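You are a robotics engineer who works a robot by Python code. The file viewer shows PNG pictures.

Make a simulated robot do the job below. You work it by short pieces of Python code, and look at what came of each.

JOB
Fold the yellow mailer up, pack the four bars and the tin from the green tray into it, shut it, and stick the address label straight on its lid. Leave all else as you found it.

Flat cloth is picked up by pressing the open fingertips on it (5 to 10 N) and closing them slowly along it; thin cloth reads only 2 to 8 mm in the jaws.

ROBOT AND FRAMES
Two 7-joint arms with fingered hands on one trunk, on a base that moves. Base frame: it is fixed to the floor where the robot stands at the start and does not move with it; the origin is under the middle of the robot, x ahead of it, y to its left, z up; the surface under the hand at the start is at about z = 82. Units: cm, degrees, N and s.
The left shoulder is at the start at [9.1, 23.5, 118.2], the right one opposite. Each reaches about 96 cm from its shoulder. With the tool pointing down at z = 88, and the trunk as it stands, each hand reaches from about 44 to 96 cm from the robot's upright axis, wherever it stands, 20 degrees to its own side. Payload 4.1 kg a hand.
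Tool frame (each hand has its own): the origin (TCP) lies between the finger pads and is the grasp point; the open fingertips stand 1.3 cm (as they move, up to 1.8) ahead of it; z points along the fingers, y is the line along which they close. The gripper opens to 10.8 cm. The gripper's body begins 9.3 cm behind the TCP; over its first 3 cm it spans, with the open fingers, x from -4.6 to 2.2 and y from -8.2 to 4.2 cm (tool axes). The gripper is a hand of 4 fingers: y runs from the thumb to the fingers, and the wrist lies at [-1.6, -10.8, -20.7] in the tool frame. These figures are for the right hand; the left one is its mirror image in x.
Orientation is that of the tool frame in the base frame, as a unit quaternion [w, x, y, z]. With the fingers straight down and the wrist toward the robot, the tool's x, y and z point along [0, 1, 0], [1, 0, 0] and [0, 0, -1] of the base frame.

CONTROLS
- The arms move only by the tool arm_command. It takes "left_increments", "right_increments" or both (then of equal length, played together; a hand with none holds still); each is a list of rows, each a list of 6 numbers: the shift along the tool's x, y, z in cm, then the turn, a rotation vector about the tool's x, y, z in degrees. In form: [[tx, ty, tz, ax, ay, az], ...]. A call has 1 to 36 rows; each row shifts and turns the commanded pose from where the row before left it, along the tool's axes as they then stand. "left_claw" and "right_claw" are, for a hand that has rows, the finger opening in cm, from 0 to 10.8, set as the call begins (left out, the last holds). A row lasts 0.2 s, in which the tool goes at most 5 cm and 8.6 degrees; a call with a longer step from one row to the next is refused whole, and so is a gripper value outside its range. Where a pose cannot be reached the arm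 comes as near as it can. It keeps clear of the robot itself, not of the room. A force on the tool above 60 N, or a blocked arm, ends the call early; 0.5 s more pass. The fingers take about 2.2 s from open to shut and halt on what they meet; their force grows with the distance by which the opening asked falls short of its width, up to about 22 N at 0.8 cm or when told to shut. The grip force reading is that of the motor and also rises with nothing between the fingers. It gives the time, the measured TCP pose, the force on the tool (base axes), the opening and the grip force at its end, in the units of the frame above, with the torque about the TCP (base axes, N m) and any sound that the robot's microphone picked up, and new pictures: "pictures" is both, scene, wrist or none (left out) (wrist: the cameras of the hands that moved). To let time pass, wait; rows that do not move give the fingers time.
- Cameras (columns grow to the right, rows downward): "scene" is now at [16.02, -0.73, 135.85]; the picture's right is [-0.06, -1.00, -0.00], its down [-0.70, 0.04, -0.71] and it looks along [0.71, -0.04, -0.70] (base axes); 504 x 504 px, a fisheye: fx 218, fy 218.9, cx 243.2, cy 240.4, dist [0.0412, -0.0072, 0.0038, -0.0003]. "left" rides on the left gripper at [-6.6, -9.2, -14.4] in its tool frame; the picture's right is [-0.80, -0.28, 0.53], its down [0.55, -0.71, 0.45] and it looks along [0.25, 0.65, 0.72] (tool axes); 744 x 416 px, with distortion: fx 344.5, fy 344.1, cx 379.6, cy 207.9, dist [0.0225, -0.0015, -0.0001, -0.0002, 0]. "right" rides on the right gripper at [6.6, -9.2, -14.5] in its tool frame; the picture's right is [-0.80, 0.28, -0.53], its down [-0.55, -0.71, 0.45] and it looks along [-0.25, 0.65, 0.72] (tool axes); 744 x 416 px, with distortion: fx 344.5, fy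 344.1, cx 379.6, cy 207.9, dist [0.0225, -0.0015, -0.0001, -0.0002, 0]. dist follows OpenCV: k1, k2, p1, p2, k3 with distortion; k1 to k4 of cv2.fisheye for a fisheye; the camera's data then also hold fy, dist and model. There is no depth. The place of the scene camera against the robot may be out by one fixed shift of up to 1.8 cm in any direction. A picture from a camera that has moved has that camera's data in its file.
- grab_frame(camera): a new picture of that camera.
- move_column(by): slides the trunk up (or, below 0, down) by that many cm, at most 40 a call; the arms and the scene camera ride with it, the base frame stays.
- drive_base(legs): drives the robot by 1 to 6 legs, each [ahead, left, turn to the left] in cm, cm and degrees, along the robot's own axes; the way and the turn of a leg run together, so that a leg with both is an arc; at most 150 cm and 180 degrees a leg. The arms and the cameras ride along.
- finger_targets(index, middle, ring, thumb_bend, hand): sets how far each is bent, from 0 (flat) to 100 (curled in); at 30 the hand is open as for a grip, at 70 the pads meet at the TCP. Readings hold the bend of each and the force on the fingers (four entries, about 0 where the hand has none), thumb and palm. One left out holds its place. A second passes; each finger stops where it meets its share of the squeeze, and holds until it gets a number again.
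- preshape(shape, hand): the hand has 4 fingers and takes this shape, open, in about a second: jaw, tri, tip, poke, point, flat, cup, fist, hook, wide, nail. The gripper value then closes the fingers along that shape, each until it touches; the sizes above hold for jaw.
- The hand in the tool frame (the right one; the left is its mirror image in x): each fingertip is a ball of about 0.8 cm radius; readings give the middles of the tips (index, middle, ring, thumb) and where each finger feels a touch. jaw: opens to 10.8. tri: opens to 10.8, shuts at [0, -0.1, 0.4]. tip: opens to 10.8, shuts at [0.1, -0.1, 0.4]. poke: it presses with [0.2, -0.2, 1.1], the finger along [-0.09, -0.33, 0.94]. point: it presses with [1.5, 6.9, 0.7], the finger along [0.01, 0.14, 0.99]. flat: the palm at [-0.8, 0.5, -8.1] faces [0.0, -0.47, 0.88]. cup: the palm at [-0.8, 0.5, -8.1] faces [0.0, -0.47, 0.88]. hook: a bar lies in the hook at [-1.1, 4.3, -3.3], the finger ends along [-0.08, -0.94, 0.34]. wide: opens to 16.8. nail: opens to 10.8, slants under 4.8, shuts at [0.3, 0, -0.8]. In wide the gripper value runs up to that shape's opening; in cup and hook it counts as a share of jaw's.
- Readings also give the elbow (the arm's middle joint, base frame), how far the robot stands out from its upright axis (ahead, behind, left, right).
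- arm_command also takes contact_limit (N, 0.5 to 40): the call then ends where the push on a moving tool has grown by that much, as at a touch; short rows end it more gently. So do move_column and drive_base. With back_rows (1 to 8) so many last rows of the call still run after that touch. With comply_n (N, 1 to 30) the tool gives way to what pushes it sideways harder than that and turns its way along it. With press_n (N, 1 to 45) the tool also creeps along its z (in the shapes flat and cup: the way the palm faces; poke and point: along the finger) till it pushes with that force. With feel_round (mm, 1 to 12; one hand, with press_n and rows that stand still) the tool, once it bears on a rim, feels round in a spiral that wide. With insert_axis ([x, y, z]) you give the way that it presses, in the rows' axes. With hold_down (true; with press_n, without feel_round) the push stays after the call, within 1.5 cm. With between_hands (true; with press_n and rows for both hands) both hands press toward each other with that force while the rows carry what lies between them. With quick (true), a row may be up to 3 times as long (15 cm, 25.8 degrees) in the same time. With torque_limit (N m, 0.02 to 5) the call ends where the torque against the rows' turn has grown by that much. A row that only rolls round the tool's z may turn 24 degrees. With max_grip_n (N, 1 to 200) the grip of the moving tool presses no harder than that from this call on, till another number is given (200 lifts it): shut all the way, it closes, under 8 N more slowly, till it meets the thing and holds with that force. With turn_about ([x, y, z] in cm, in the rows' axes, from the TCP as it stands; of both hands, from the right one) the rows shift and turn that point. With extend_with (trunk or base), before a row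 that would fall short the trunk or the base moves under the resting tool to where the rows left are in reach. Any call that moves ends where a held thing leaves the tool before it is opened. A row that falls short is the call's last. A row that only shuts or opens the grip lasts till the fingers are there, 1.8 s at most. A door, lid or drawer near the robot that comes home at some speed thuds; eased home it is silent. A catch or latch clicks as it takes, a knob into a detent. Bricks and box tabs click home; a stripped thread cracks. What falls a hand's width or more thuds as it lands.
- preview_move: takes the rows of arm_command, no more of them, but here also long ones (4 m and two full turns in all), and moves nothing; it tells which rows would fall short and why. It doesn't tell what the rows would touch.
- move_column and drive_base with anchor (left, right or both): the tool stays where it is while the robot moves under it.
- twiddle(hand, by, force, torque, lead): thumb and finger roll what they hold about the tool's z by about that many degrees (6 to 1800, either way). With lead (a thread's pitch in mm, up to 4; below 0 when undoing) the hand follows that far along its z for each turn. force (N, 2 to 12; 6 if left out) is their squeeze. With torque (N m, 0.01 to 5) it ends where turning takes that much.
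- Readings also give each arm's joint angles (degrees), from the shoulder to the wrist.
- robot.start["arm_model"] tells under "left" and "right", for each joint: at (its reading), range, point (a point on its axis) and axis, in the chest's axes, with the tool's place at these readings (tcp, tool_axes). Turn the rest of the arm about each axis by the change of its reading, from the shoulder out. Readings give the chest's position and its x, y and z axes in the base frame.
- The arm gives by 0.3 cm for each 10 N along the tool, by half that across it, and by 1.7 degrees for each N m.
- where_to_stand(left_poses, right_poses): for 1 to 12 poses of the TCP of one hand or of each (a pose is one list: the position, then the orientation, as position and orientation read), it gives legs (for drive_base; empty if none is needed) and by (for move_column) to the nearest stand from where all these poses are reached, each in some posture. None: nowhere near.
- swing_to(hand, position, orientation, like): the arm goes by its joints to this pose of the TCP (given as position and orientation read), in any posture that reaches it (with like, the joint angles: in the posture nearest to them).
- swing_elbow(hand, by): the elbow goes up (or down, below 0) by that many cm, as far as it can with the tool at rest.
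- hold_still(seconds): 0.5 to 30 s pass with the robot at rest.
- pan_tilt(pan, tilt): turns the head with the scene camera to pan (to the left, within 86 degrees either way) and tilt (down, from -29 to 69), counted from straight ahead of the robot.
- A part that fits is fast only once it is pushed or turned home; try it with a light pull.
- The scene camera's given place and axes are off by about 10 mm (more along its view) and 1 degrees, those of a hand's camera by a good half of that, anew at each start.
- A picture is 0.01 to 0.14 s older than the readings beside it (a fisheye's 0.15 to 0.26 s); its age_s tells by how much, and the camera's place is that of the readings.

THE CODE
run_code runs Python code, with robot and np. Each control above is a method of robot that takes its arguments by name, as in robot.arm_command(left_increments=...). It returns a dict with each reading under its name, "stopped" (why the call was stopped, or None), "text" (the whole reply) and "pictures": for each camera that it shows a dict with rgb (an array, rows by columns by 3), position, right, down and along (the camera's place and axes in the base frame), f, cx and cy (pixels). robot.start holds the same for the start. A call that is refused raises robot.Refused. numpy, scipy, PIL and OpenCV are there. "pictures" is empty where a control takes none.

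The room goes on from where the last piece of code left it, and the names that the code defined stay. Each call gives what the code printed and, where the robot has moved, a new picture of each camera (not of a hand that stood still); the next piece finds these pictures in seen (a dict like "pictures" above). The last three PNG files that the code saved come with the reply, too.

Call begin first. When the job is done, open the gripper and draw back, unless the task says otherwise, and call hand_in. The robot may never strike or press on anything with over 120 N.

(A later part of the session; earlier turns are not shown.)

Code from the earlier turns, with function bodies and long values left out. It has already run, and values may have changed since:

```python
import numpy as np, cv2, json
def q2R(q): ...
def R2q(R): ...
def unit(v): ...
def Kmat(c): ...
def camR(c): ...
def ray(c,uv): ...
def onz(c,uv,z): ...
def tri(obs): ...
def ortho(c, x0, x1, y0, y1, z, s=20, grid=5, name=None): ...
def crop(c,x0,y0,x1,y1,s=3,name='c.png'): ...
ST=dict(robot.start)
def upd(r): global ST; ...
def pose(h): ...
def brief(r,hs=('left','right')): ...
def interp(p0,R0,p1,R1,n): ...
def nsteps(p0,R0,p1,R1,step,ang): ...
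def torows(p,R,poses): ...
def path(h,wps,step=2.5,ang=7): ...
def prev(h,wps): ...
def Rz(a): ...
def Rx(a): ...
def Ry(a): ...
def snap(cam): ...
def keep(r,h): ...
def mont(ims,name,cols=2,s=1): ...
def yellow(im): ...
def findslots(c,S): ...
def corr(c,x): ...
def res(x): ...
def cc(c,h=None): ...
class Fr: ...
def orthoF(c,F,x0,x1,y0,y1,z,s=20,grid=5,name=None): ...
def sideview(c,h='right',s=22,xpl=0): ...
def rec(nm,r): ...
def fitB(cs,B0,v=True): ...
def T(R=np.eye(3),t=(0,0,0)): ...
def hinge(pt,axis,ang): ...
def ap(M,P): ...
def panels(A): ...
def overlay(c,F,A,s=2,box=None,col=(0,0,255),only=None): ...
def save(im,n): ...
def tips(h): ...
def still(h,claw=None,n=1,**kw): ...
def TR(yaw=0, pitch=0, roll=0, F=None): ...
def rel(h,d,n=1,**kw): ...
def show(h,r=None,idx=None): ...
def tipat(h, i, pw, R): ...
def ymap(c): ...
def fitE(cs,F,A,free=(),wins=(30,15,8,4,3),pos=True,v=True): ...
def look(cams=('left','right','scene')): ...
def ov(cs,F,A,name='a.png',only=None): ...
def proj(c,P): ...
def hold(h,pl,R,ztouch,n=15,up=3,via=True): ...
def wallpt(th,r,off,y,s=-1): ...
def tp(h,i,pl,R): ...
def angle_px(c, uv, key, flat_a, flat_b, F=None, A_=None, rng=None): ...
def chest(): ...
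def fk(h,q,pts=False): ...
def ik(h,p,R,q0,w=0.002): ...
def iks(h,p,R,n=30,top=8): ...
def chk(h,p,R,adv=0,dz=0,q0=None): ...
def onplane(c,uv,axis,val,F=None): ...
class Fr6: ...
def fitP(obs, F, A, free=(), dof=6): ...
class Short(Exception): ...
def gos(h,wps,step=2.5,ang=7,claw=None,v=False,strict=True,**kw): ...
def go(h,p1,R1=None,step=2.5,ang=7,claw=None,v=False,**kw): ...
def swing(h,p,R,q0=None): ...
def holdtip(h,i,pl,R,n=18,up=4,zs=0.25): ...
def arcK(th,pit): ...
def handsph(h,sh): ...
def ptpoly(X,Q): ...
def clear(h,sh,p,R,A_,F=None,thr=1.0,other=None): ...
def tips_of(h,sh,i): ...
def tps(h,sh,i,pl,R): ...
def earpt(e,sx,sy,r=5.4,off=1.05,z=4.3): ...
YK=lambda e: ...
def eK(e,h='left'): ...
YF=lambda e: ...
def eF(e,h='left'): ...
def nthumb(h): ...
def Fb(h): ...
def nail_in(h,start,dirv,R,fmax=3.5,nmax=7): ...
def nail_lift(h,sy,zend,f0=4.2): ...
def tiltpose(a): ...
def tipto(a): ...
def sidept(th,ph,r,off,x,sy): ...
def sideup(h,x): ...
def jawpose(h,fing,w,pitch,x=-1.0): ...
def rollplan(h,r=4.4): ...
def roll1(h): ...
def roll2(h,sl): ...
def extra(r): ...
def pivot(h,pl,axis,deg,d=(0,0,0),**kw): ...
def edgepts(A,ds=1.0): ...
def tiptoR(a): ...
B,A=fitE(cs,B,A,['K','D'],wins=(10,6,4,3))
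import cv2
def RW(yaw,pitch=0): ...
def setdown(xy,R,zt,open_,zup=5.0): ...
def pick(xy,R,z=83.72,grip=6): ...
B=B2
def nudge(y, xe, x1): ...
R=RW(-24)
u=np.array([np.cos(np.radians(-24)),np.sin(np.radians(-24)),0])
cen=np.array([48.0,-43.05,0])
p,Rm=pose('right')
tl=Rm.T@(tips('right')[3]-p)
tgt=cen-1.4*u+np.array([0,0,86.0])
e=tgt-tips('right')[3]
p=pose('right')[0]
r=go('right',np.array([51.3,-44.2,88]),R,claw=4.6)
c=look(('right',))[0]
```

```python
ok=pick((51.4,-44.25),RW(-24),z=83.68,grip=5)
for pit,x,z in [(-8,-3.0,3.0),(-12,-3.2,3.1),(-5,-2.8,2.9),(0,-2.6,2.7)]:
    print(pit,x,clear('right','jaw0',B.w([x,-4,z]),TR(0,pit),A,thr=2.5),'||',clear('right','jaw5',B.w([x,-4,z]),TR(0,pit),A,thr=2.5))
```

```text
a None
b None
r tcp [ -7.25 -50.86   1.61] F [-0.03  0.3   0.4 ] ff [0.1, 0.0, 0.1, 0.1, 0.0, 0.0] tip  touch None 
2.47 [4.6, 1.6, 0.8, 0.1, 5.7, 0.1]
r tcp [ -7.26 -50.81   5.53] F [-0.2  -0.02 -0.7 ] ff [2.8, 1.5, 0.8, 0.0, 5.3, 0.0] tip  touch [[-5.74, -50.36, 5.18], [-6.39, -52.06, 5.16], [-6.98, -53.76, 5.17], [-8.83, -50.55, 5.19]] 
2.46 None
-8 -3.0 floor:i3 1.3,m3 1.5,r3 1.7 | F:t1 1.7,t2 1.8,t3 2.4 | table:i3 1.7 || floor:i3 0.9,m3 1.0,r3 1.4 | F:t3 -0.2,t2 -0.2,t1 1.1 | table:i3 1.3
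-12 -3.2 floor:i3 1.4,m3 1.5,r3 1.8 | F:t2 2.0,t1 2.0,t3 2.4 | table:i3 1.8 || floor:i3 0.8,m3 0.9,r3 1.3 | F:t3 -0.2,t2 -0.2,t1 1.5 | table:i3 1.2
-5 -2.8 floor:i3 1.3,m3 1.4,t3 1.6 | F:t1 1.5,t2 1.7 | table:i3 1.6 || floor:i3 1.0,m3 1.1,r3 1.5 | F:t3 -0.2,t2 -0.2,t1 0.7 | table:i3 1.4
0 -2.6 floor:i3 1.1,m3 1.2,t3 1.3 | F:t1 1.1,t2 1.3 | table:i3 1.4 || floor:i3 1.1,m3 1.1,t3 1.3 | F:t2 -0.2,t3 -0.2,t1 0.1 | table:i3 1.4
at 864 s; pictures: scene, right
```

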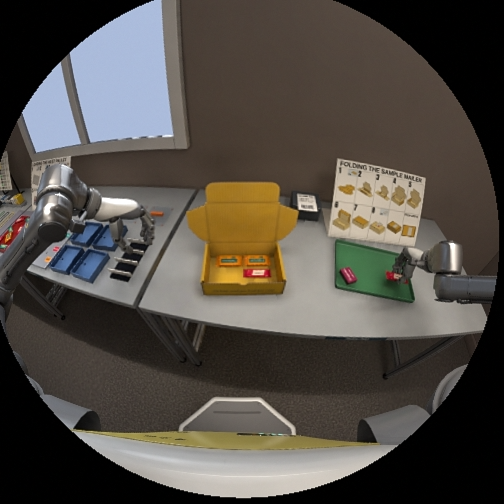

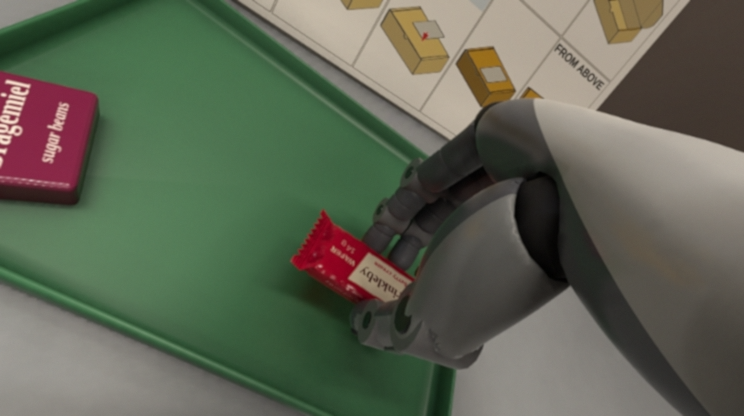

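```python
p0=pose('right')[0]
r=gos('right',[(np.array([p0[0]+2,p0[1]+3,94]),RW(-24)),(B.w([-3,-22,13]),TR(-10)),(B.w([-2.2,-4.0,11]),TR(0,-2))],step=2.5)
print(ST['right_opening'],r['stopped'],ST['right_joint angles'])
r=gos('right',[(B.w([-2.4,-4.0,5]),TR(0,-2)),(B.w([-2.85,-4.0,2.85]),TR(0,-2))],step=0.5,contact_limit=3)
print('b',r['stopped']); show('right',r)
r=still('right',claw=3.1,n=3)
show('right',r)
r=gos('right',[(B.w([-2.3,-4.0,5]),TR(0,-2)),(B.w([-1,-4,13]),TR(0))],step=1.5)
cs=look(); mont([orthoF(cs[1],B,-9,9,-12,12,1.0,s=30,grid=2)],'o.png',1)
```

```text
2.35 None [90.9, 50.8, -99.1, 133.9, 45.3, -76.9, 112.5]
b stopped in row 18 (right hand): the force on the tool changed by as much as was asked; the commanded pose now lies on the row's line, as far along as the tool got
r tcp [-2.93 -3.83  2.83] F [-0.75  0.54 -0.2 ] ff [3.3, 1.5, 0.5, 0.1, 4.7, 0.0] tip  touch [[-1.7, -2.84, 2.41], [-1.68, -4.98, 2.26], [-1.81, -6.58, 2.31], [-4.7, -4.1, 2.5]] stopped in row 18 (right hand): the force on the tool changed by as much as was asked; the commanded pose now lies on the row's line, as far along as the tool got
r tcp [-2.93 -3.83  2.85] F [-0.3  -0.03 -0.9 ] ff [0.3, 0.2, 0.0, 0.0, 0.1, 0.1] tip  touch None
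at 878 s; pictures: scene, right, o.png
```

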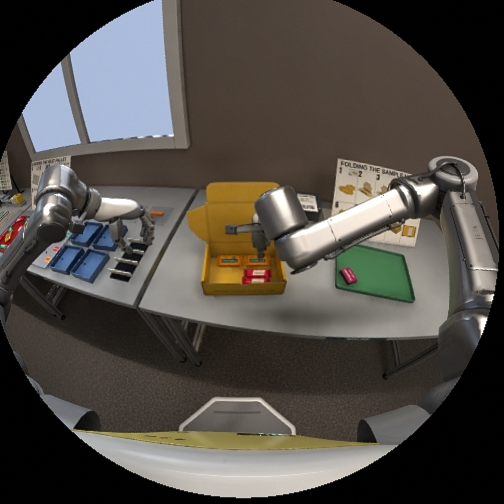

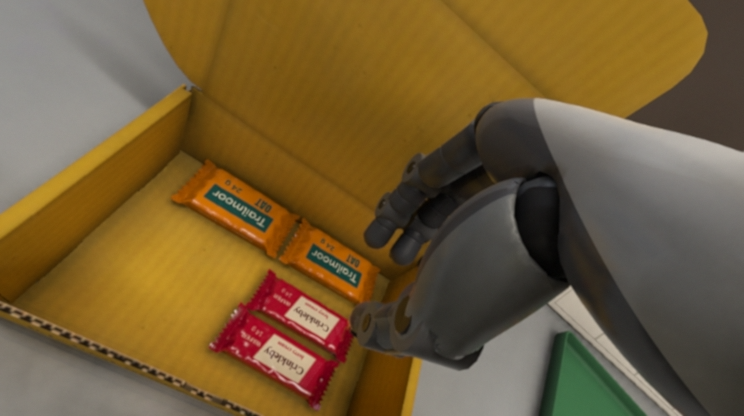

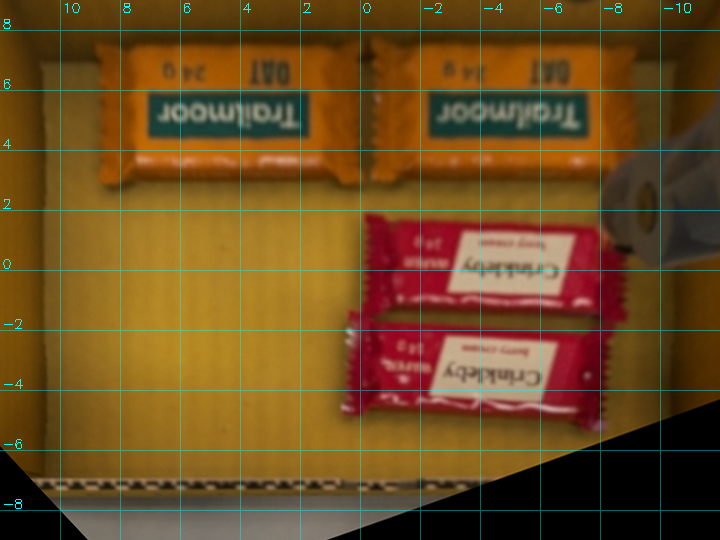

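```python
r=gos('right',[(B.w([-3,-22,14]),TR(-10)),(np.array([58,-35,91]),RW(-24))],claw=5.4)
c1=look(('right',))[0]
r=go('right',np.array([57.6,-29.5,89]),RW(-84))
print(ST['right_joint angles'])
c2=look(('right',))[0]
mont([ortho(c1,48,68,-36,-18,84.0,s=40,grid=2),ortho(c2,48,68,-36,-18,84.0,s=40,grid=2)],'o.png',2)
print(c1['position'],c2['position'])
```

```text
[80.8, 73.6, -99.3, 127.6, 62.7, -96.3, 152.4]
[ 51.72 -25.43 104.98] [ 62.98 -19.8  103.34]
at 885 s; pictures: scene, right, o.png
```

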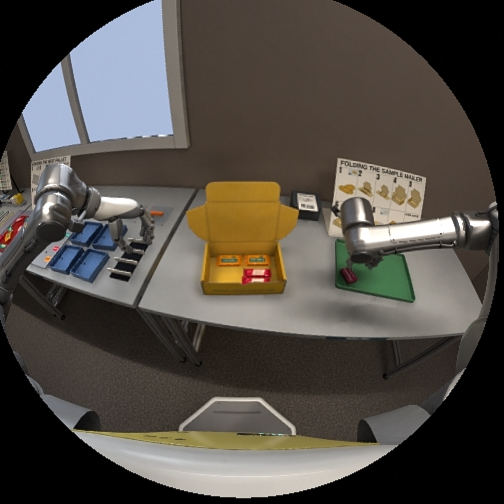

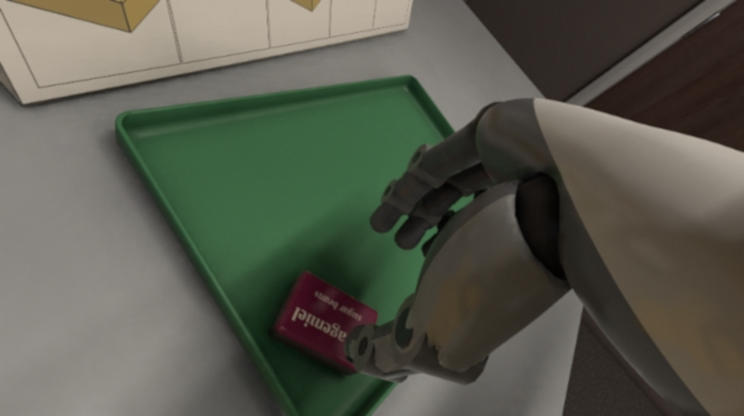

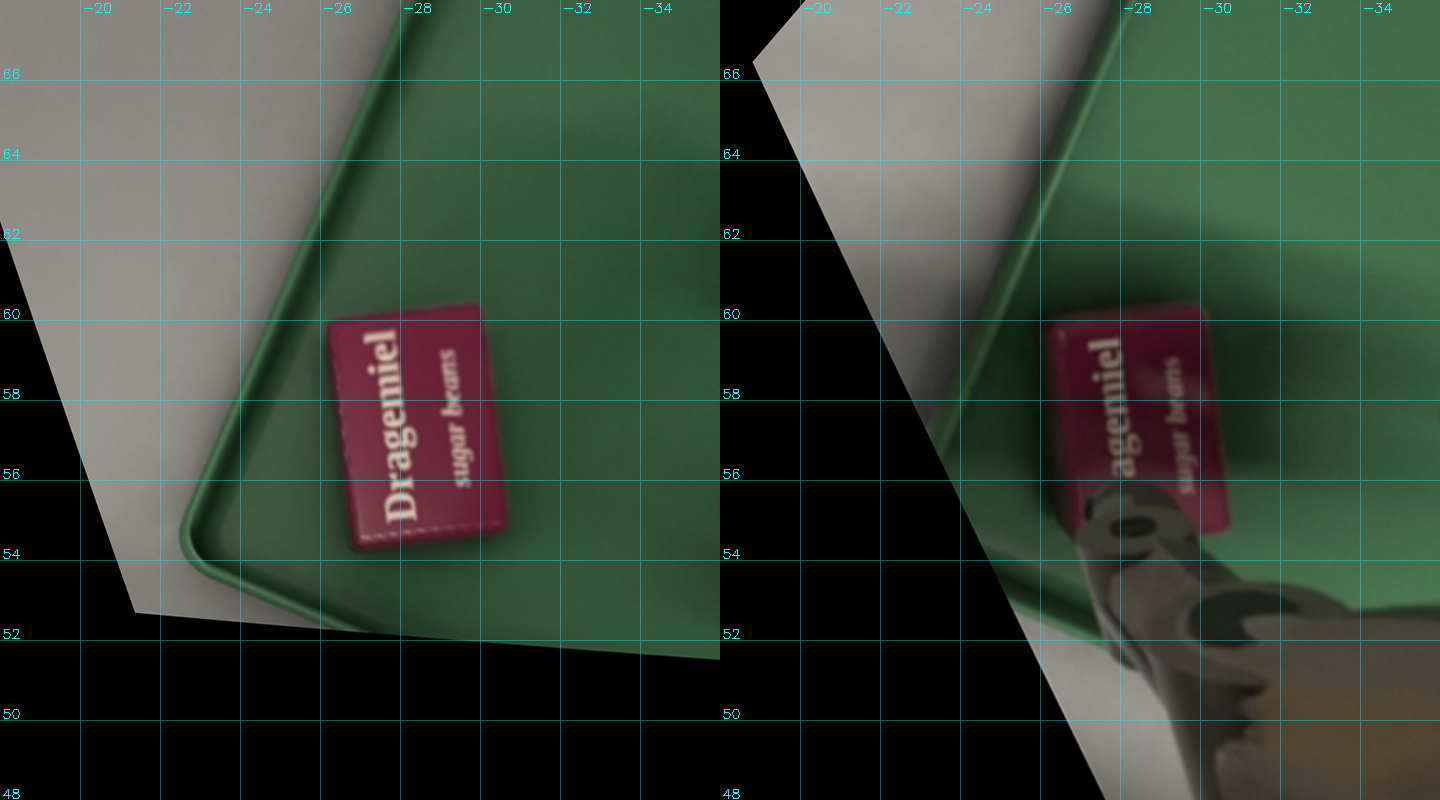

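```python
R=RW(-83)
r=go('right',np.array([57.8,-28.5,86.5]),R,claw=4.9)
print(tips('right'))
ok=pick((57.8,-28.5),R,z=83.85,grip=8)
```

```text
[[ 59.05 -31.49  86.09]
 [ 57.12 -31.81  86.15]
 [ 55.6  -32.08  86.4 ]
 [ 56.99 -25.32  86.27]]
a None
b None
r tcp [ -2.3  -34.69   1.78] F [ 0.28  0.23 -0.1 ] ff [0.0, 0.0, 0.1, 0.1, 0.0, 0.1] tip  touch None 
3.45 [3.5, 2.6, 1.5, 0.0, 7.7, 0.0]
r tcp [ -2.33 -34.66   5.81] F [ 0.25 -0.58 -0.4 ] ff [3.4, 2.6, 1.5, 0.0, 7.5, 0.2] tip  touch [[-1.04, -36.32, 5.45], [-2.93, -36.67, 5.3], [-4.56, -36.98, 5.75], [-2.97, -32.6, 5.52]] 
3.42 None
at 893 s; pictures: scene, right
```

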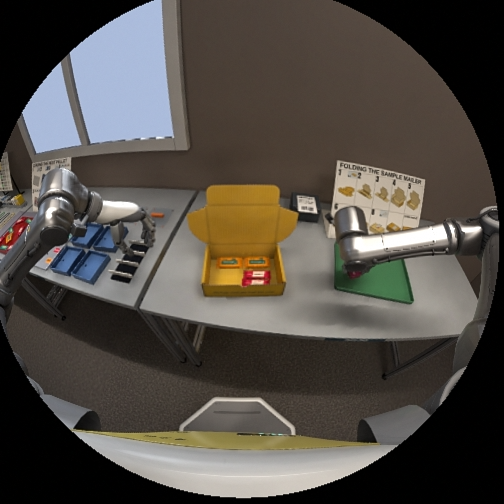

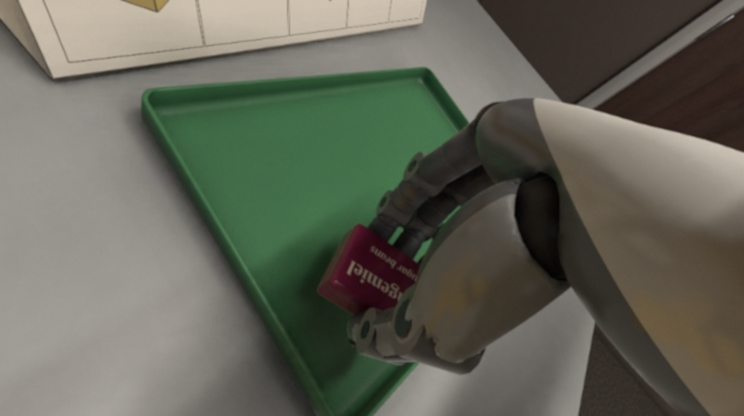

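```python
p0=pose('right')[0]
r=gos('right',[(np.array([p0[0],p0[1],95]),RW(-75)),(B.w([-3,-15,13]),TR(-25)),(B.w([-1.2,5.3,11]),TR(0))],step=2.5)
print(ST['right_opening'],r['stopped'],ST['right_joint angles'])
r=gos('right',[(B.w([-1.2,5.3,3]),TR(0)),(B.w([-1.2,5.3,1.75]),TR(0))],step=0.5,contact_limit=3)
print('b',r['stopped']); show('right',r)
r=still('right',claw=4.3,n=3)
show('right',r)
r=gos('right',[(B.w([-1.2,5.3,5]),TR(0)),(B.w([-1,4,13]),TR(0)),(B.w([-1,-6,16]),TR(0))],step=1.5)
cs=look(); 
B,A2=fitE(cs,B,A,['K','D'])
mont([orthoF(cs[1],B,-9,9,-12,12,1.0,s=30,grid=2)],'o.png',1)
```

```text
3.41 None [91.2, 36.4, -94.2, 126.0, 47.9, -83.4, 115.2]
b stopped in row 20 (right hand): the force on the tool changed by as much as was asked; the commanded pose now lies on the row's line, as far along as the tool got
r tcp [-1.1   5.47  1.87] F [-0.48 -0.24  0.6 ] ff [3.4, 2.9, 1.5, 0.0, 7.3, 0.0] tip  touch [[0.85, 6.38, 1.48], [0.68, 4.39, 1.47], [0.7, 2.83, 1.77], [-3.13, 5.21, 1.54]] stopped in row 20 (right hand): the force on the tool changed by as much as was asked; the commanded pose now lies on the row's line, as far along as the tool got
r tcp [-1.1   5.47  1.91] F [-0.94  0.42  0.  ] ff [0.1, 1.0, 0.0, 0.0, 0.1, 0.0] tip  touch [None, [3.26, 4.53, 1.72], None, None] 
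Fr(63.39,5.81,82.00,-4.85) {'K': np.float64(89.2), 'D': np.float64(-5.5)} n [134, 75, 199] med 0.32
at 907 s; pictures: scene, right, o.png
```

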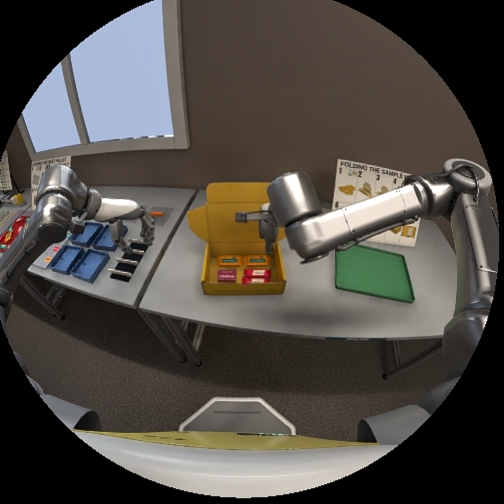

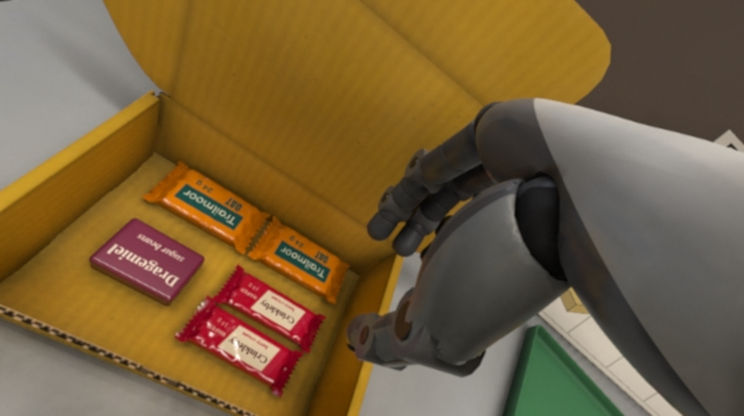

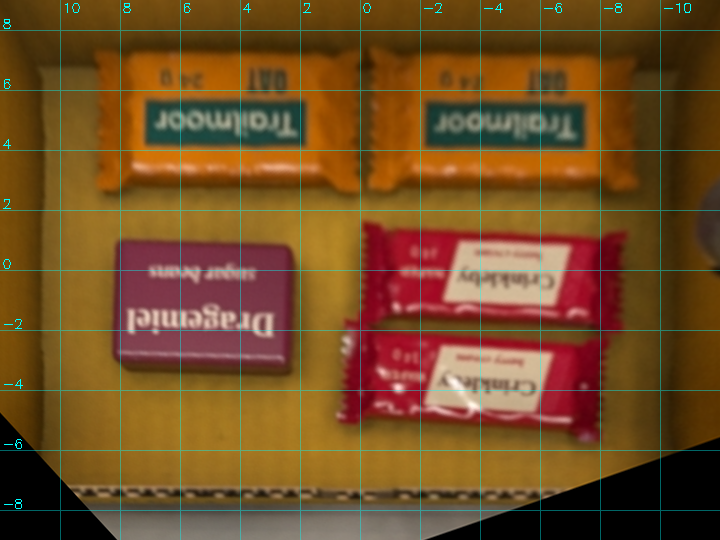

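```python
A['D']=-5.3; A['K']=89; A['F']=87; A['T']=0
P=panels(A)
print(type(P), list(P.keys()) if isinstance(P,dict) else None)
print(np.round(P['WR'],2)); print(np.round(P['T'],2)); print(np.round(P['D'],2))
for pit in (0,8,15):
    for yaw in (-90,-80,-70):
        R=TR(yaw,pit); p=tps('left','poke',0,[-4.5,2.2,1.0],R)
        print(yaw,pit,clear('left','poke',p,R,A,thr=1.5),chk('left',p,R))
for pit in (45,60):
  for pl in [(9.6,-14,13.5),(3.5,-13.8,13.5),(5.2,-8.6,13.5)]:
    R=TR(90,pit); p=tps('right','poke',0,pl,R)
    print(pit,pl,clear('right','poke',p,R,A,thr=1.5),chk('right',p,R))
```

```text
<class 'tuple'> None
Traceback (most recent call last):
  File "code123", line 4, in <module>
    print(np.round(P['WR'],2)); print(np.round(P['T'],2)); print(np.round(P['D'],2))
                   ~^^^^^^
TypeError: tuple indices must be integers or slices, not str
at 907 s; pictures: none, as the robot has not moved
```

```python
print([type(x) for x in P]); 
for x in P:
    if isinstance(x,dict): print(list(x.keys()))
PP=P[0]
for k in ('WR','T','D'): print(k,np.round(np.array(PP[k]),2).tolist())
for pit in (0,8,15):
    for yaw in (-90,-75):
        R=TR(yaw,pit); p=tps('left','poke',0,[-4.5,2.2,1.0],R)
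        print(yaw,pit,clear('left','poke',p,R,A,thr=1.5),chk('left',p,R))
for pit in (45,60):
  for pl in [(9.6,-14,13.5),(3.5,-13.8,13.5),(5.2,-8.6,13.5)]:
    R=TR(90,pit); p=tps('right','poke',0,pl,R)
    print(pit,pl,clear('right','poke',p,R,A,thr=1.5),chk('right',p,R))
```

```text
[<class 'dict'>, <class 'dict'>]
['floor', 'F', 'K', 'D', 'T', 'eFL', 'eKL', 'SL', 'IL', 'WL', 'eFR', 'eKR', 'SR', 'IR', 'WR']
['floor', 'F', 'K', 'D', 'T', 'eFL', 'eKL', 'SL', 'IL', 'WL', 'eFR', 'eKR', 'SR', 'IR', 'WR']
WR [[7.59, -10.5, 7.3], [7.63, -12.0, 7.7], [7.77, -13.6, 8.99], [8.0, -15.1, 11.08], [8.27, -16.4, 13.46], [8.85, -16.4, 18.78], [9.06, -10.5, 20.62]]
T [[9.15, -10.0, 21.41], [9.67, -10.0, 26.18], [9.79, -9.5, 27.28], [9.84, -8.4, 27.67], [9.84, 8.4, 27.67], [9.79, 9.5, 27.28], [9.67, 10.0, 26.18], [9.15, 10.0, 21.41]]
D [[7.57, -10.5, 7.15], [9.15, -10.5, 21.41], [9.15, 10.5, 21.41], [7.57, 10.5, 7.15]]
Traceback (most recent call last):
  File "code124", line 9, in <module>
    print(yaw,pit,clear('left','poke',p,R,A,thr=1.5),chk('left',p,R))
                  ~~~~~^^^^^^^^^^^^^^^^^^^^^^^^^^^^^
  File "code59", line 38, in clear
    F=F or B; X,nm=handsph(h,sh); W=F.l(X[:,:3]@R.T+p); o=[]
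                                        ~~~~~~~~~~~^~
ValueError: setting an array element with a sequence. The requested array has an inhomogeneous shape after 2 dimensions. The detected shape was (2, 3) + inhomogeneous part.
at 907 s; pictures: none, as the robot has not moved
```

```python
for pit in (0,8,15):
    for yaw in (-90,-75):
        R=TR(yaw,pit); p=tps('left','poke',0,[-4.5,2.2,1.0],R)[0]
        print(yaw,pit,clear('left','poke',p,R,A,thr=1.5),chk('left',p,R))
for pit in (45,60):
  for pl in [(9.6,-14,13.5),(3.5,-13.8,13.5),(5.2,-8.6,13.5)]:
    R=TR(90,pit); p=tps('right','poke',0,pl,R)[0]
    print(pit,pl,clear('right','poke',p,R,A,thr=1.5),chk('right',p,R))
print(ST['left_joint angles'],ST['right_joint angles'])
```

```text
-90 0 floor:i3 -0.2,i2 1.1 | table:i3 0.2 e=0.0 m=29 q=[ 44  32 -48 115  68 -74 -15] elbow=[47 49 95] wrist=[ 62  19 104]
-75 0 floor:i3 -0.2,i2 1.1 | F:t1 0.5,t2 0.7,t3 1.3 | table:i3 0.2 e=0.0 m=25 q=[ 42  32 -50 119  56 -73   2] elbow=[46 49 94] wrist=[ 59  19 104]
-90 8 floor:i3 -0.2,i2 1.3 | table:i3 0.2 e=0.0 m=29 q=[ 40  33 -44 115  71 -68 -21] elbow=[45 50 94] wrist=[ 62  22 102]
-75 8 floor:i3 -0.2,i2 1.3 | F:t1 0.2,t2 0.4,t3 1.2 | table:i3 0.2 e=0.0 m=23 q=[ 37  34 -47 121  55 -66  -2] elbow=[43 51 93] wrist=[ 59  22 102]
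-90 15 floor:i3 -0.2,i2 1.3 | IL:t1 1.4 | table:i3 0.2 e=0.0 m=29 q=[ 36  33 -41 115  75 -64 -26] elbow=[43 51 92] wrist=[ 62  24 101]
-75 15 floor:i3 -0.2,i2 1.3 | F:t1 0.0,t2 0.2,t3 1.1 | table:i3 0.2 e=0.0 m=23 q=[ 32  34 -44 121  56 -59  -6] elbow=[41 52 91] wrist=[ 58  24 101]
45 (9.6, -14, 13.5) WR:i1 -0.8,i2 -0.6,i3 0.0 e=0.0 m=45 q=[  73   56 -102   68   19   68   56] elbow=[ 41 -37 115] wrist=[ 72 -32 103]
45 (3.5, -13.8, 13.5) WR:r2 1.0,r1 1.1,r3 1.1 e=0.0 m=48 q=[ 70  65 -99  85  16  60  54] elbow=[ 36 -41 116] wrist=[ 66 -31 103]
45 (5.2, -8.6, 13.5) D:r2 -0.7,r1 -0.6,r3 0.5 | T:r1 0.4 | WR:r2 -0.7,r3 -0.7,r1 -0.6 e=0.0 m=49 q=[ 71  59 -98  84  17  55  54] elbow=[ 39 -38 116] wrist=[ 68 -26 103]
60 (9.6, -14, 13.5) WR:i1 -0.5,i2 -0.5,i3 0.0 e=0.0 m=37 q=[ 64  52 -94  61  24  78  53] elbow=[ 40 -36 110] wrist=[ 72 -33  97]
60 (3.5, -13.8, 13.5) WR:r2 1.0,r1 1.0,r3 1.4 e=0.0 m=46 q=[ 59  61 -90  80  21  69  49] elbow=[ 36 -40 110] wrist=[ 66 -32  97]
60 (5.2, -8.6, 13.5) D:r1 -0.6,r2 -0.6,r3 1.2 | WR:r2 -0.8,r3 -0.8,r1 -0.6 e=0.0 m=51 q=[ 61  56 -89  79  22  64  49] elbow=[ 38 -38 110] wrist=[ 68 -27  97]
[34.0, 66.9, -15.6, 140.9, 77.0, -80.7, 25.0] [90.6, 55.9, -92.6, 136.2, 48.6, -79.0, 107.2]
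at 907 s; pictures: none, as the robot has not moved
```

```python
r=gos('right',[(B.w([-3,-22,18]),TR(10,10))])
r=robot.preshape(shape='poke',hand='right'); upd(r)
r=robot.preshape(shape='poke',hand='left'); upd(r)
try:
    r=gos('right',[(B.w([0,-23,17]),TR(45,40)),(B.w([4,-22,15]),TR(90,60))])
except Exception as e: print('ERR',e)
show('right',r); print(ST['right_joint angles'],ST['right_elbow'])
```

```text
r tcp [  4.32 -21.96  14.94] F [-0.17 -0.42 -0.1 ] ff [0.1, 0.0, 0.1, 0.1, 0.0, 0.0] tip  touch None 
[35.3, 46.6, -31.6, 61.3, -24.3, 85.1, 81.2] [31.64, -36.97, 97.53]
at 916 s; pictures: scene, right, left
```

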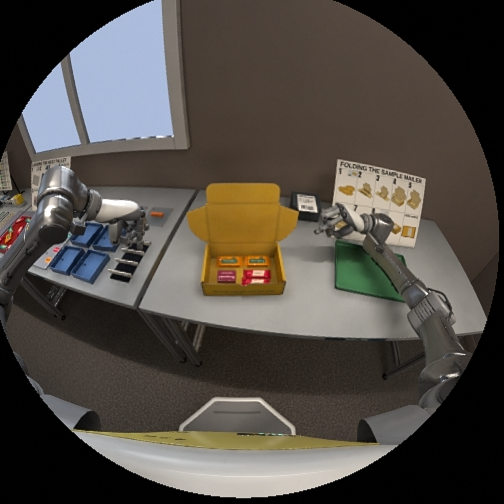

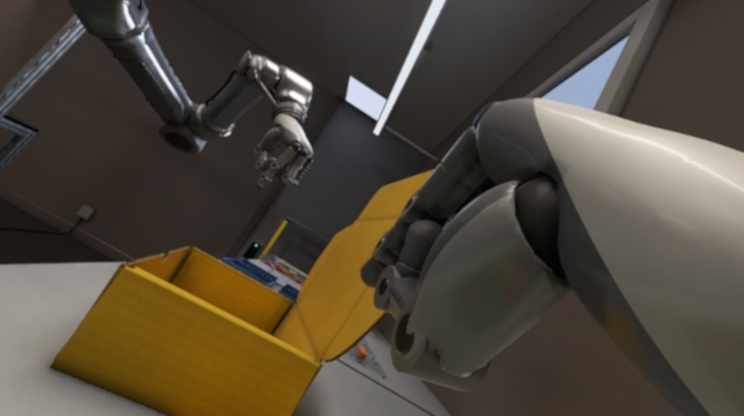

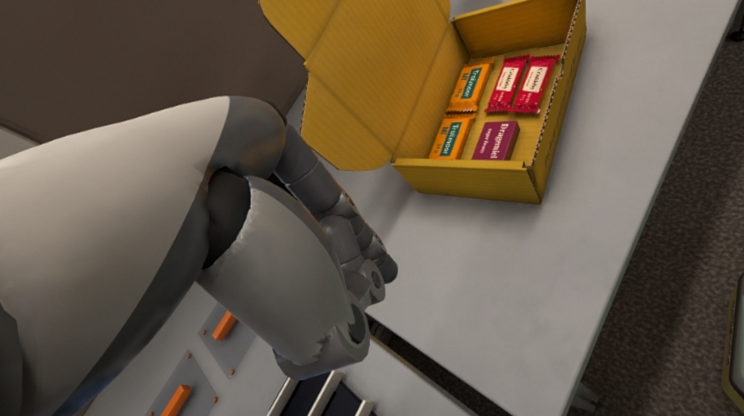

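```python
RL=TR(-90,4)
pH=lambda z,xy=(-4.7,2.3): tps('left','poke',0,[xy[0],xy[1],z],RL)[0]
r=gos('left',[(B.w([-5,14,16]),TR(-80,4)),(pH(11),RL)])
r=go('left',pH(3.0),RL,step=1,contact_limit=3)
print(r['stopped']); show('left',r); print(B.l(tips('left')))
cs=look(); B,A2=fitE(cs,B,A,['D'])
```

```text
None
l tcp [-4.25  2.41  3.45] F [-1.11  1.21  0.8 ] ff [0.0, 0.0, 0.1, 0.1, 0.0, 0.1] tip  touch None 
[[-4.54  2.42  3.19]
 [-3.27  3.13  8.46]
 [-1.51  3.66  9.35]
 [-4.85  3.06  7.9 ]]
Fr(63.40,5.86,82.00,-4.94) {'D': np.float64(-2.1)} n [69, 61, 184] med 0.37
at 923 s; pictures: scene, left
```

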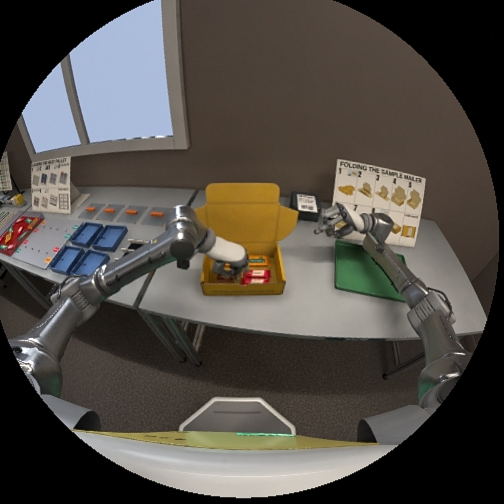

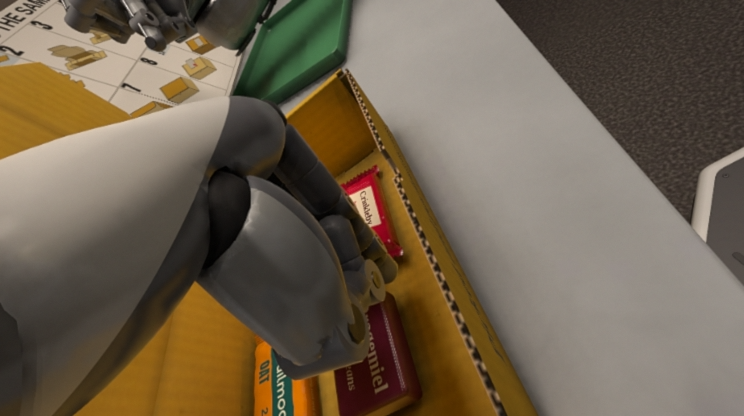

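```python
r=go('left',pH(0.6,(-4.85,2.2)),RL,step=0.25,contact_limit=2)
print(r['stopped']); show('left',r)
Rm=pose('left')[1]; ax=(Rm.T@np.array([0,0,-1.])).tolist()
try:
    r=still('left',n=5,press_n=18,hold_down=True,insert_axis=ax)
except Exception as e:
    print('ERR',e); r=still('left',n=5,press_n=18,hold_down=True)
show('left',r); print(B.l(tips('left')[:1]))
R=TR(90,60)
r=gos('right',[tps('right','poke',0,[10.8,-19,13.5],R),tps('right','poke',0,[10.8,-14.2,13.5],R)],step=1.5,contact_limit=3)
print(r['stopped']); show('right',r); print(B.l(tips('right')[:1]),ST['right_joint angles'],ST['right_elbow'],Fb('left'))
```

```text
stopped in row 10 (left hand): the force on the tool changed by as much as was asked; the commanded pose now lies on the row's line, as far along as the tool got
l tcp [-4.52  2.32  1.4 ] F [-0.22 -0.92  0.3 ] ff [0.1, 0.0, 0.0, 0.0, 0.0, 0.0] tip  touch None stopped in row 10 (left hand): the force on the tool changed by as much as was asked; the commanded pose now lies on the row's line, as far along as the tool got
l tcp [-4.49  2.29  1.43] F [-0.82  1.33 17.9 ] ff [17.5, 0.0, 0.0, 0.0, 0.0, 0.0] tip  touch [[-5.15, 1.97, 0.3], None, None, None] 
[[-4.8   2.35  1.16]]
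None
r tcp [ 11.15 -14.35  13.79] F [ 0.39 -1.07 -0.5 ] ff [0.0, 0.1, 0.1, 0.0, 0.1, 0.0] tip  touch None 
[[ 10.85 -14.01  13.72]] [46.7, 36.2, -37.9, 45.5, -25.8, 84.9, 78.2] [39.04, -30.25, 98.72] [-2.86  1.76 18.4 ]
at 933 s; pictures: scene, right, left
```

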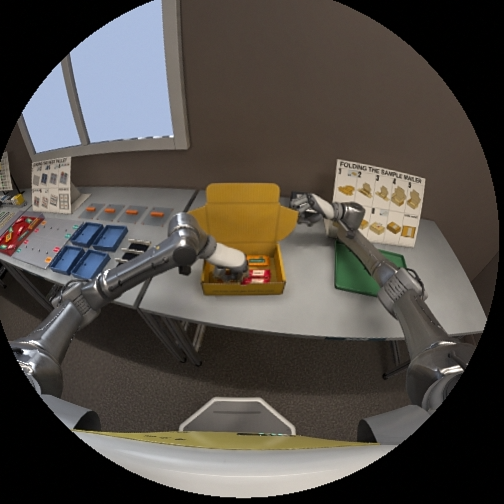

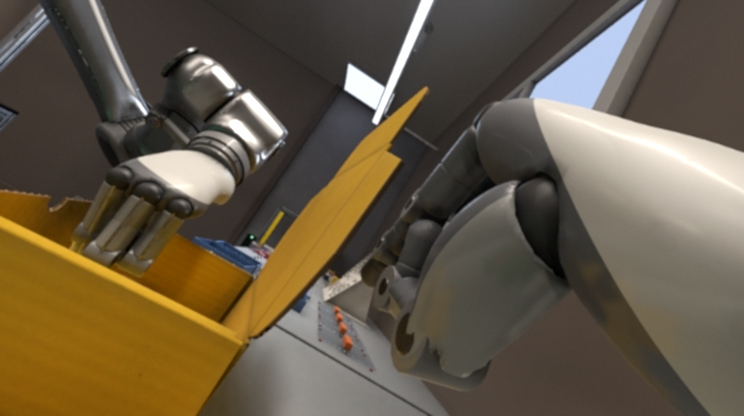

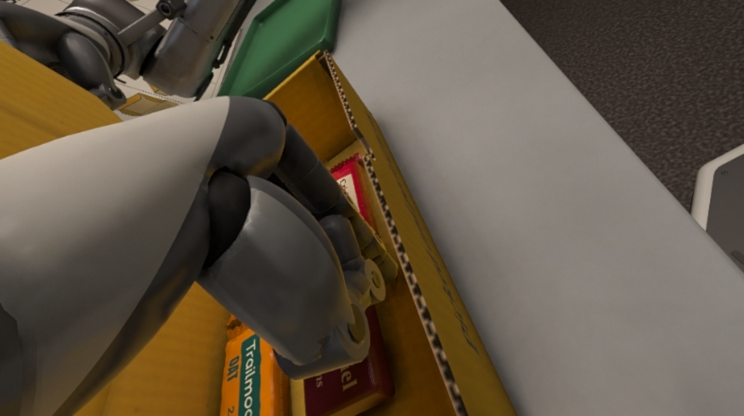

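```python
F0=np.mean([Fb('right')],axis=0)
r=gos('right',[tps('right','poke',0,[4.3,-14.0,13.5],R)],step=0.6)
print(r['stopped']); show('right',r); print(B.l(tips('right')[:1]),Fb('left'))
cs=look()
A['WR']=45; A['D']=12
B2,A2=fitE(cs,B,A,['D','WR','T','WL'])
ov(cs,B2,A2)
```

```text
None
r tcp [  4.51 -14.55  13.68] F [ 4.03 -0.15  0.9 ] ff [2.7, 0.0, 0.0, 0.1, 0.0, 0.1] tip  touch [[3.74, -14.18, 13.38], None, None, None] 
[[  4.2  -14.3   13.56]] [-2.06 -5.2  15.4 ]
Fr(62.95,5.95,82.00,-7.23) {'D': np.float64(15.0), 'WR': np.float64(42.5), 'T': np.float64(0.6), 'WL': np.float64(5.1)} n [64, 90, 172] med 0.37
at 936 s; pictures: scene, right, left, a.png
```

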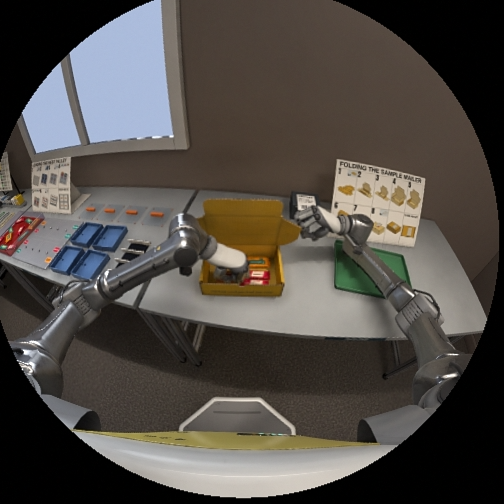

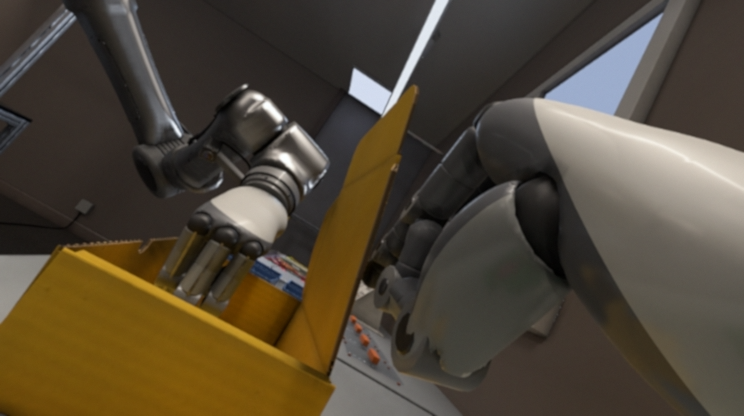

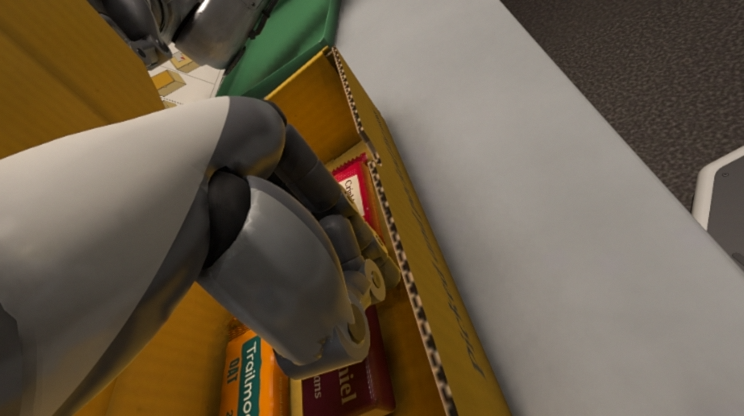

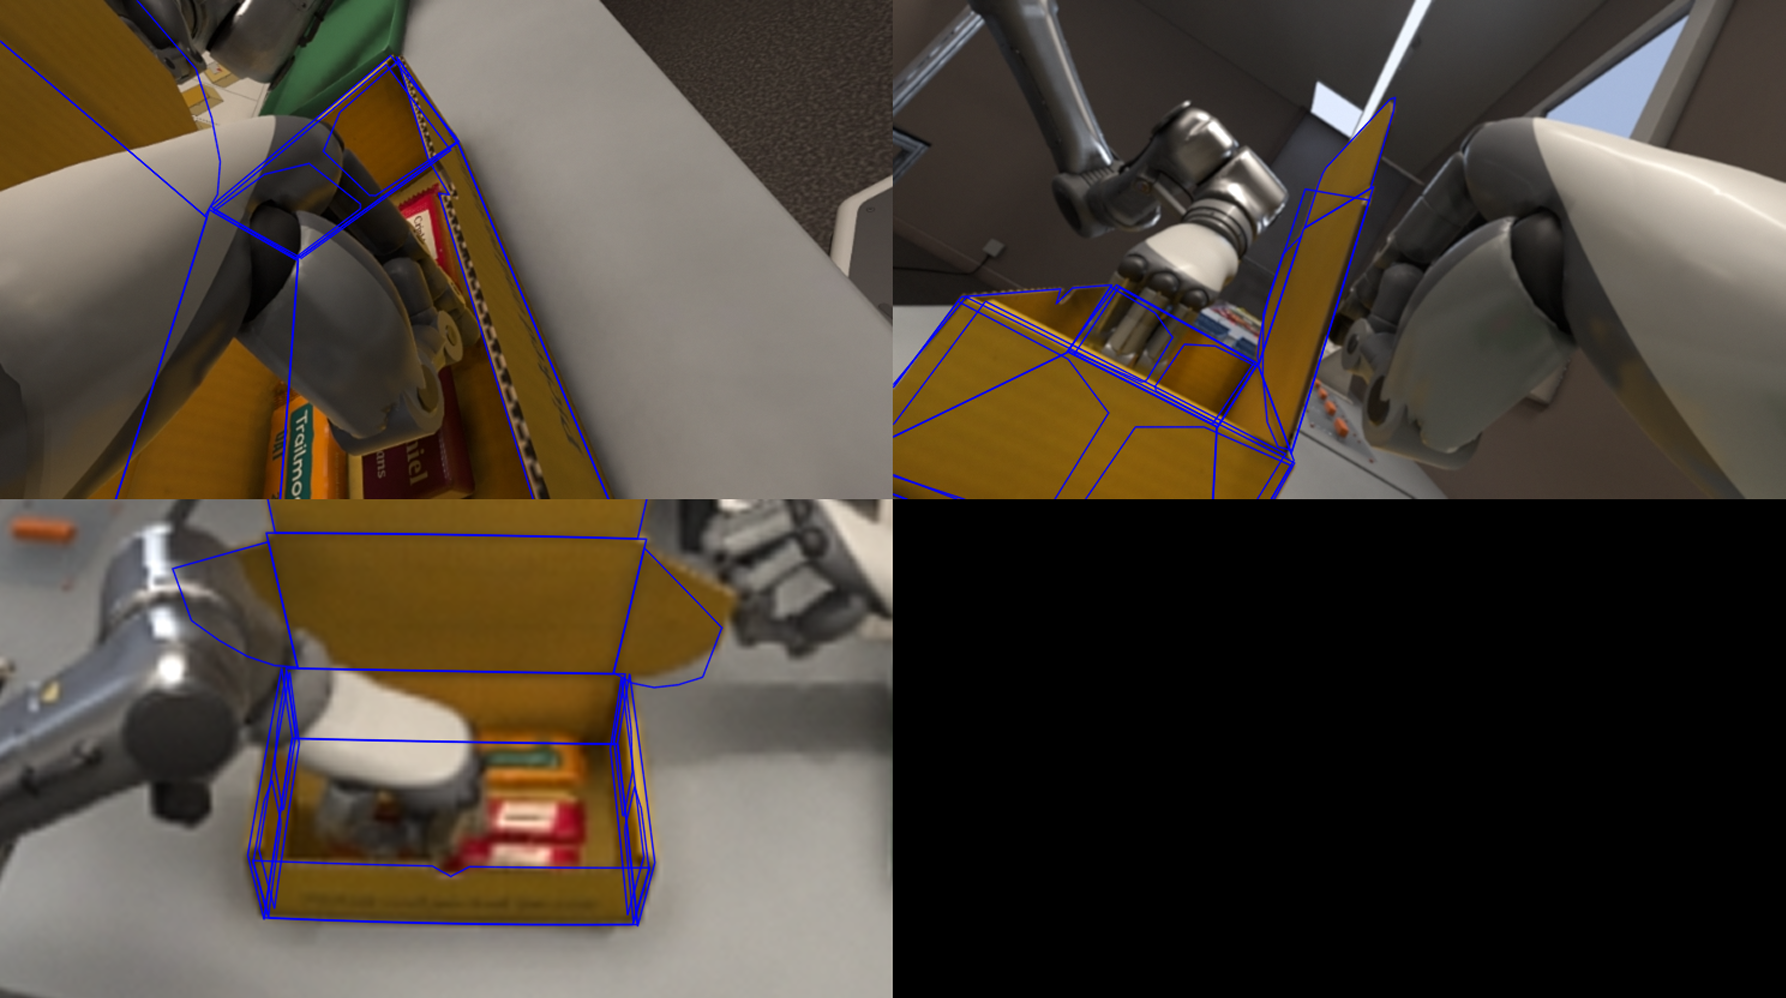

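```python
A['WR']=20; A['D']=15; A['WL']=0
B2,A2=fitE(cs,B2,A,['D','WR'],wins=(12,8,4,3))
ov(cs,B2,A2)
print(B2.l(tips('right')[:1]))
```

```text
Fr(62.95,5.94,82.00,-7.20) {'D': np.float64(15.2), 'WR': np.float64(20.6)} n [69, 78, 183] med 0.38
[[  5.22 -14.15  13.56]]
at 936 s; pictures: a.png
```

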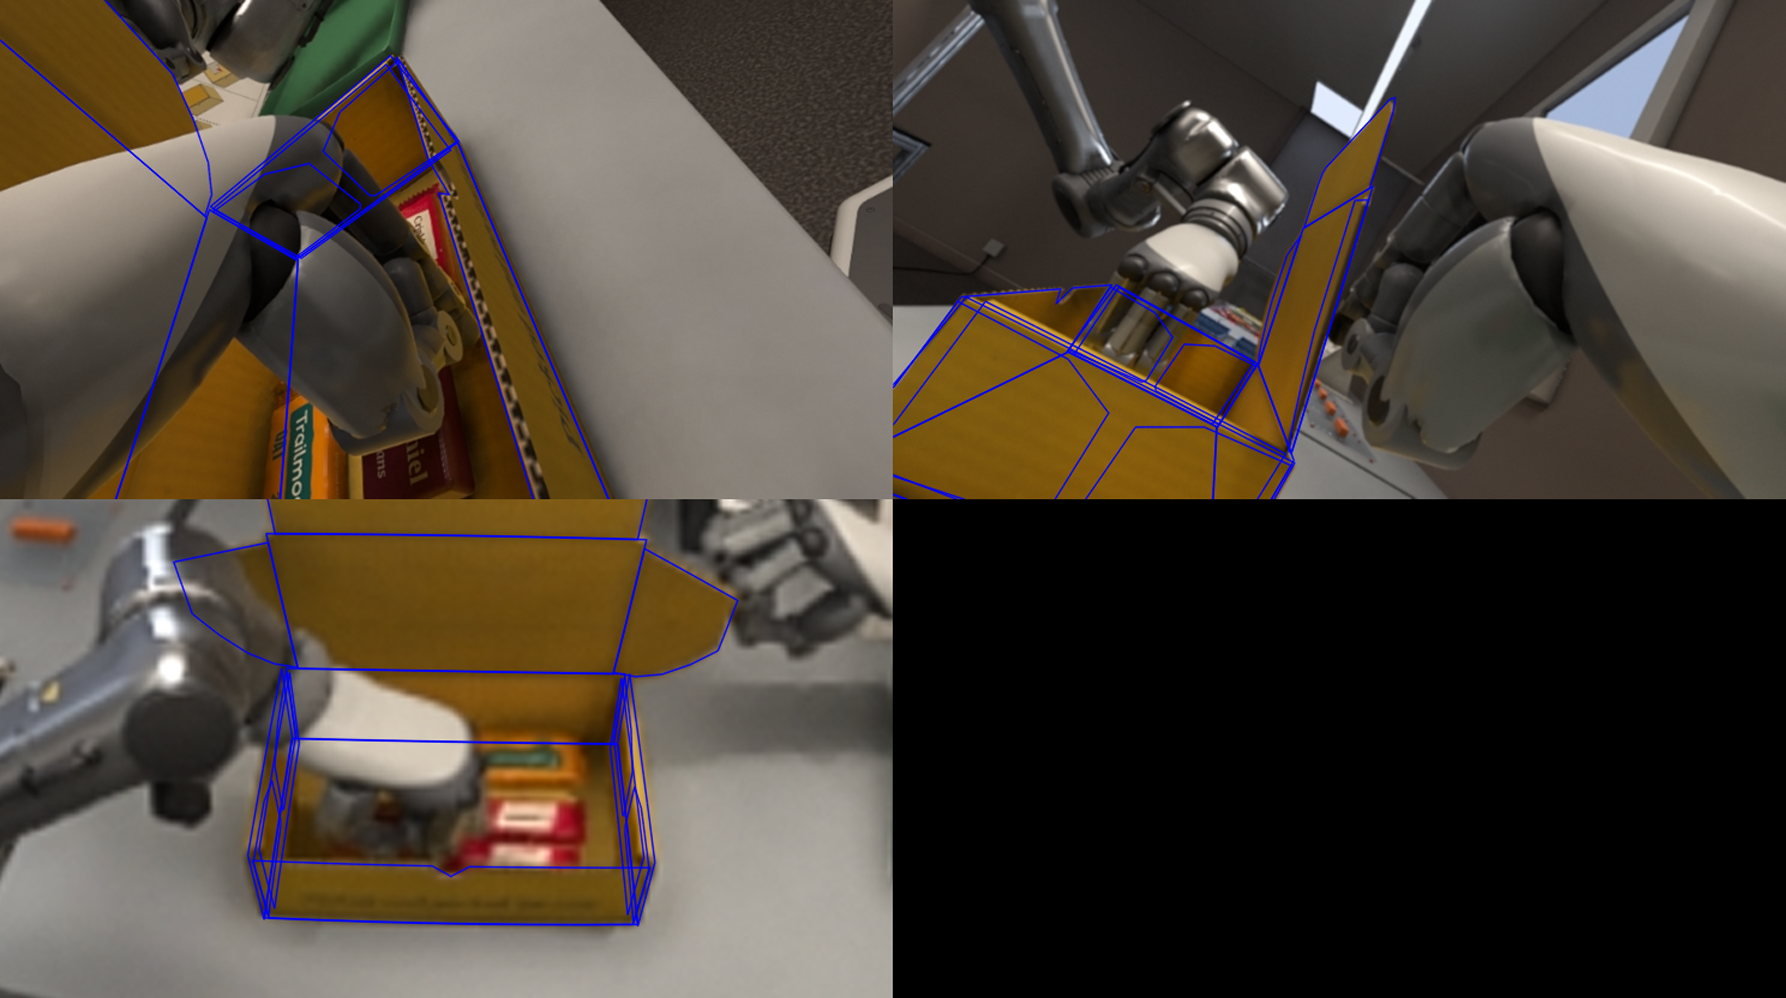

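```python
B=B2
Rm=pose('left')[1]; ax=(Rm.T@np.array([0,0,-1.])).tolist()
r=still('left',n=5,press_n=30,hold_down=True,insert_axis=ax)
print(Fb('left'))
def tipto(h,pl,R,sh='poke',i=0,step=0.5,**kw):
    # closed on the measured tip offset
    p,Rm=pose(h); tl=Rm.T@(tips(h)[i]-p)
    return go(h,B.w(pl)-R@tl,R,step=step,**kw)
R=TR(90,60)
r=tipto('right',[3.0,-13.5,13.3],R)
print(r['stopped']); show('right',r); print(B.l(tips('right')[:1]),Fb('left'))
cs=look(); A['WR']=38; A['D']=20
B2,A2=fitE(cs,B,A,['D','WR'],wins=(20,12,8,4,3)); ov(cs,B2,A2)
```

```text
[-1.1  -8.81 29.5 ]
None
r tcp [  3.31 -13.79  13.46] F [ 4.68 -1.12  0.4 ] ff [4.4, 0.0, 0.0, 0.0, 0.0, 0.1] tip  touch [[2.8, -12.63, 13.23], None, None, None] 
[[  3.08 -13.53  13.34]] [-3.8  -5.82 28.4 ]
Fr(62.85,6.53,82.00,-9.30) {'D': np.float64(23.4), 'WR': np.float64(31.2)} n [68, 55, 184] med 0.57
at 939 s; pictures: scene, right, left, a.png
```

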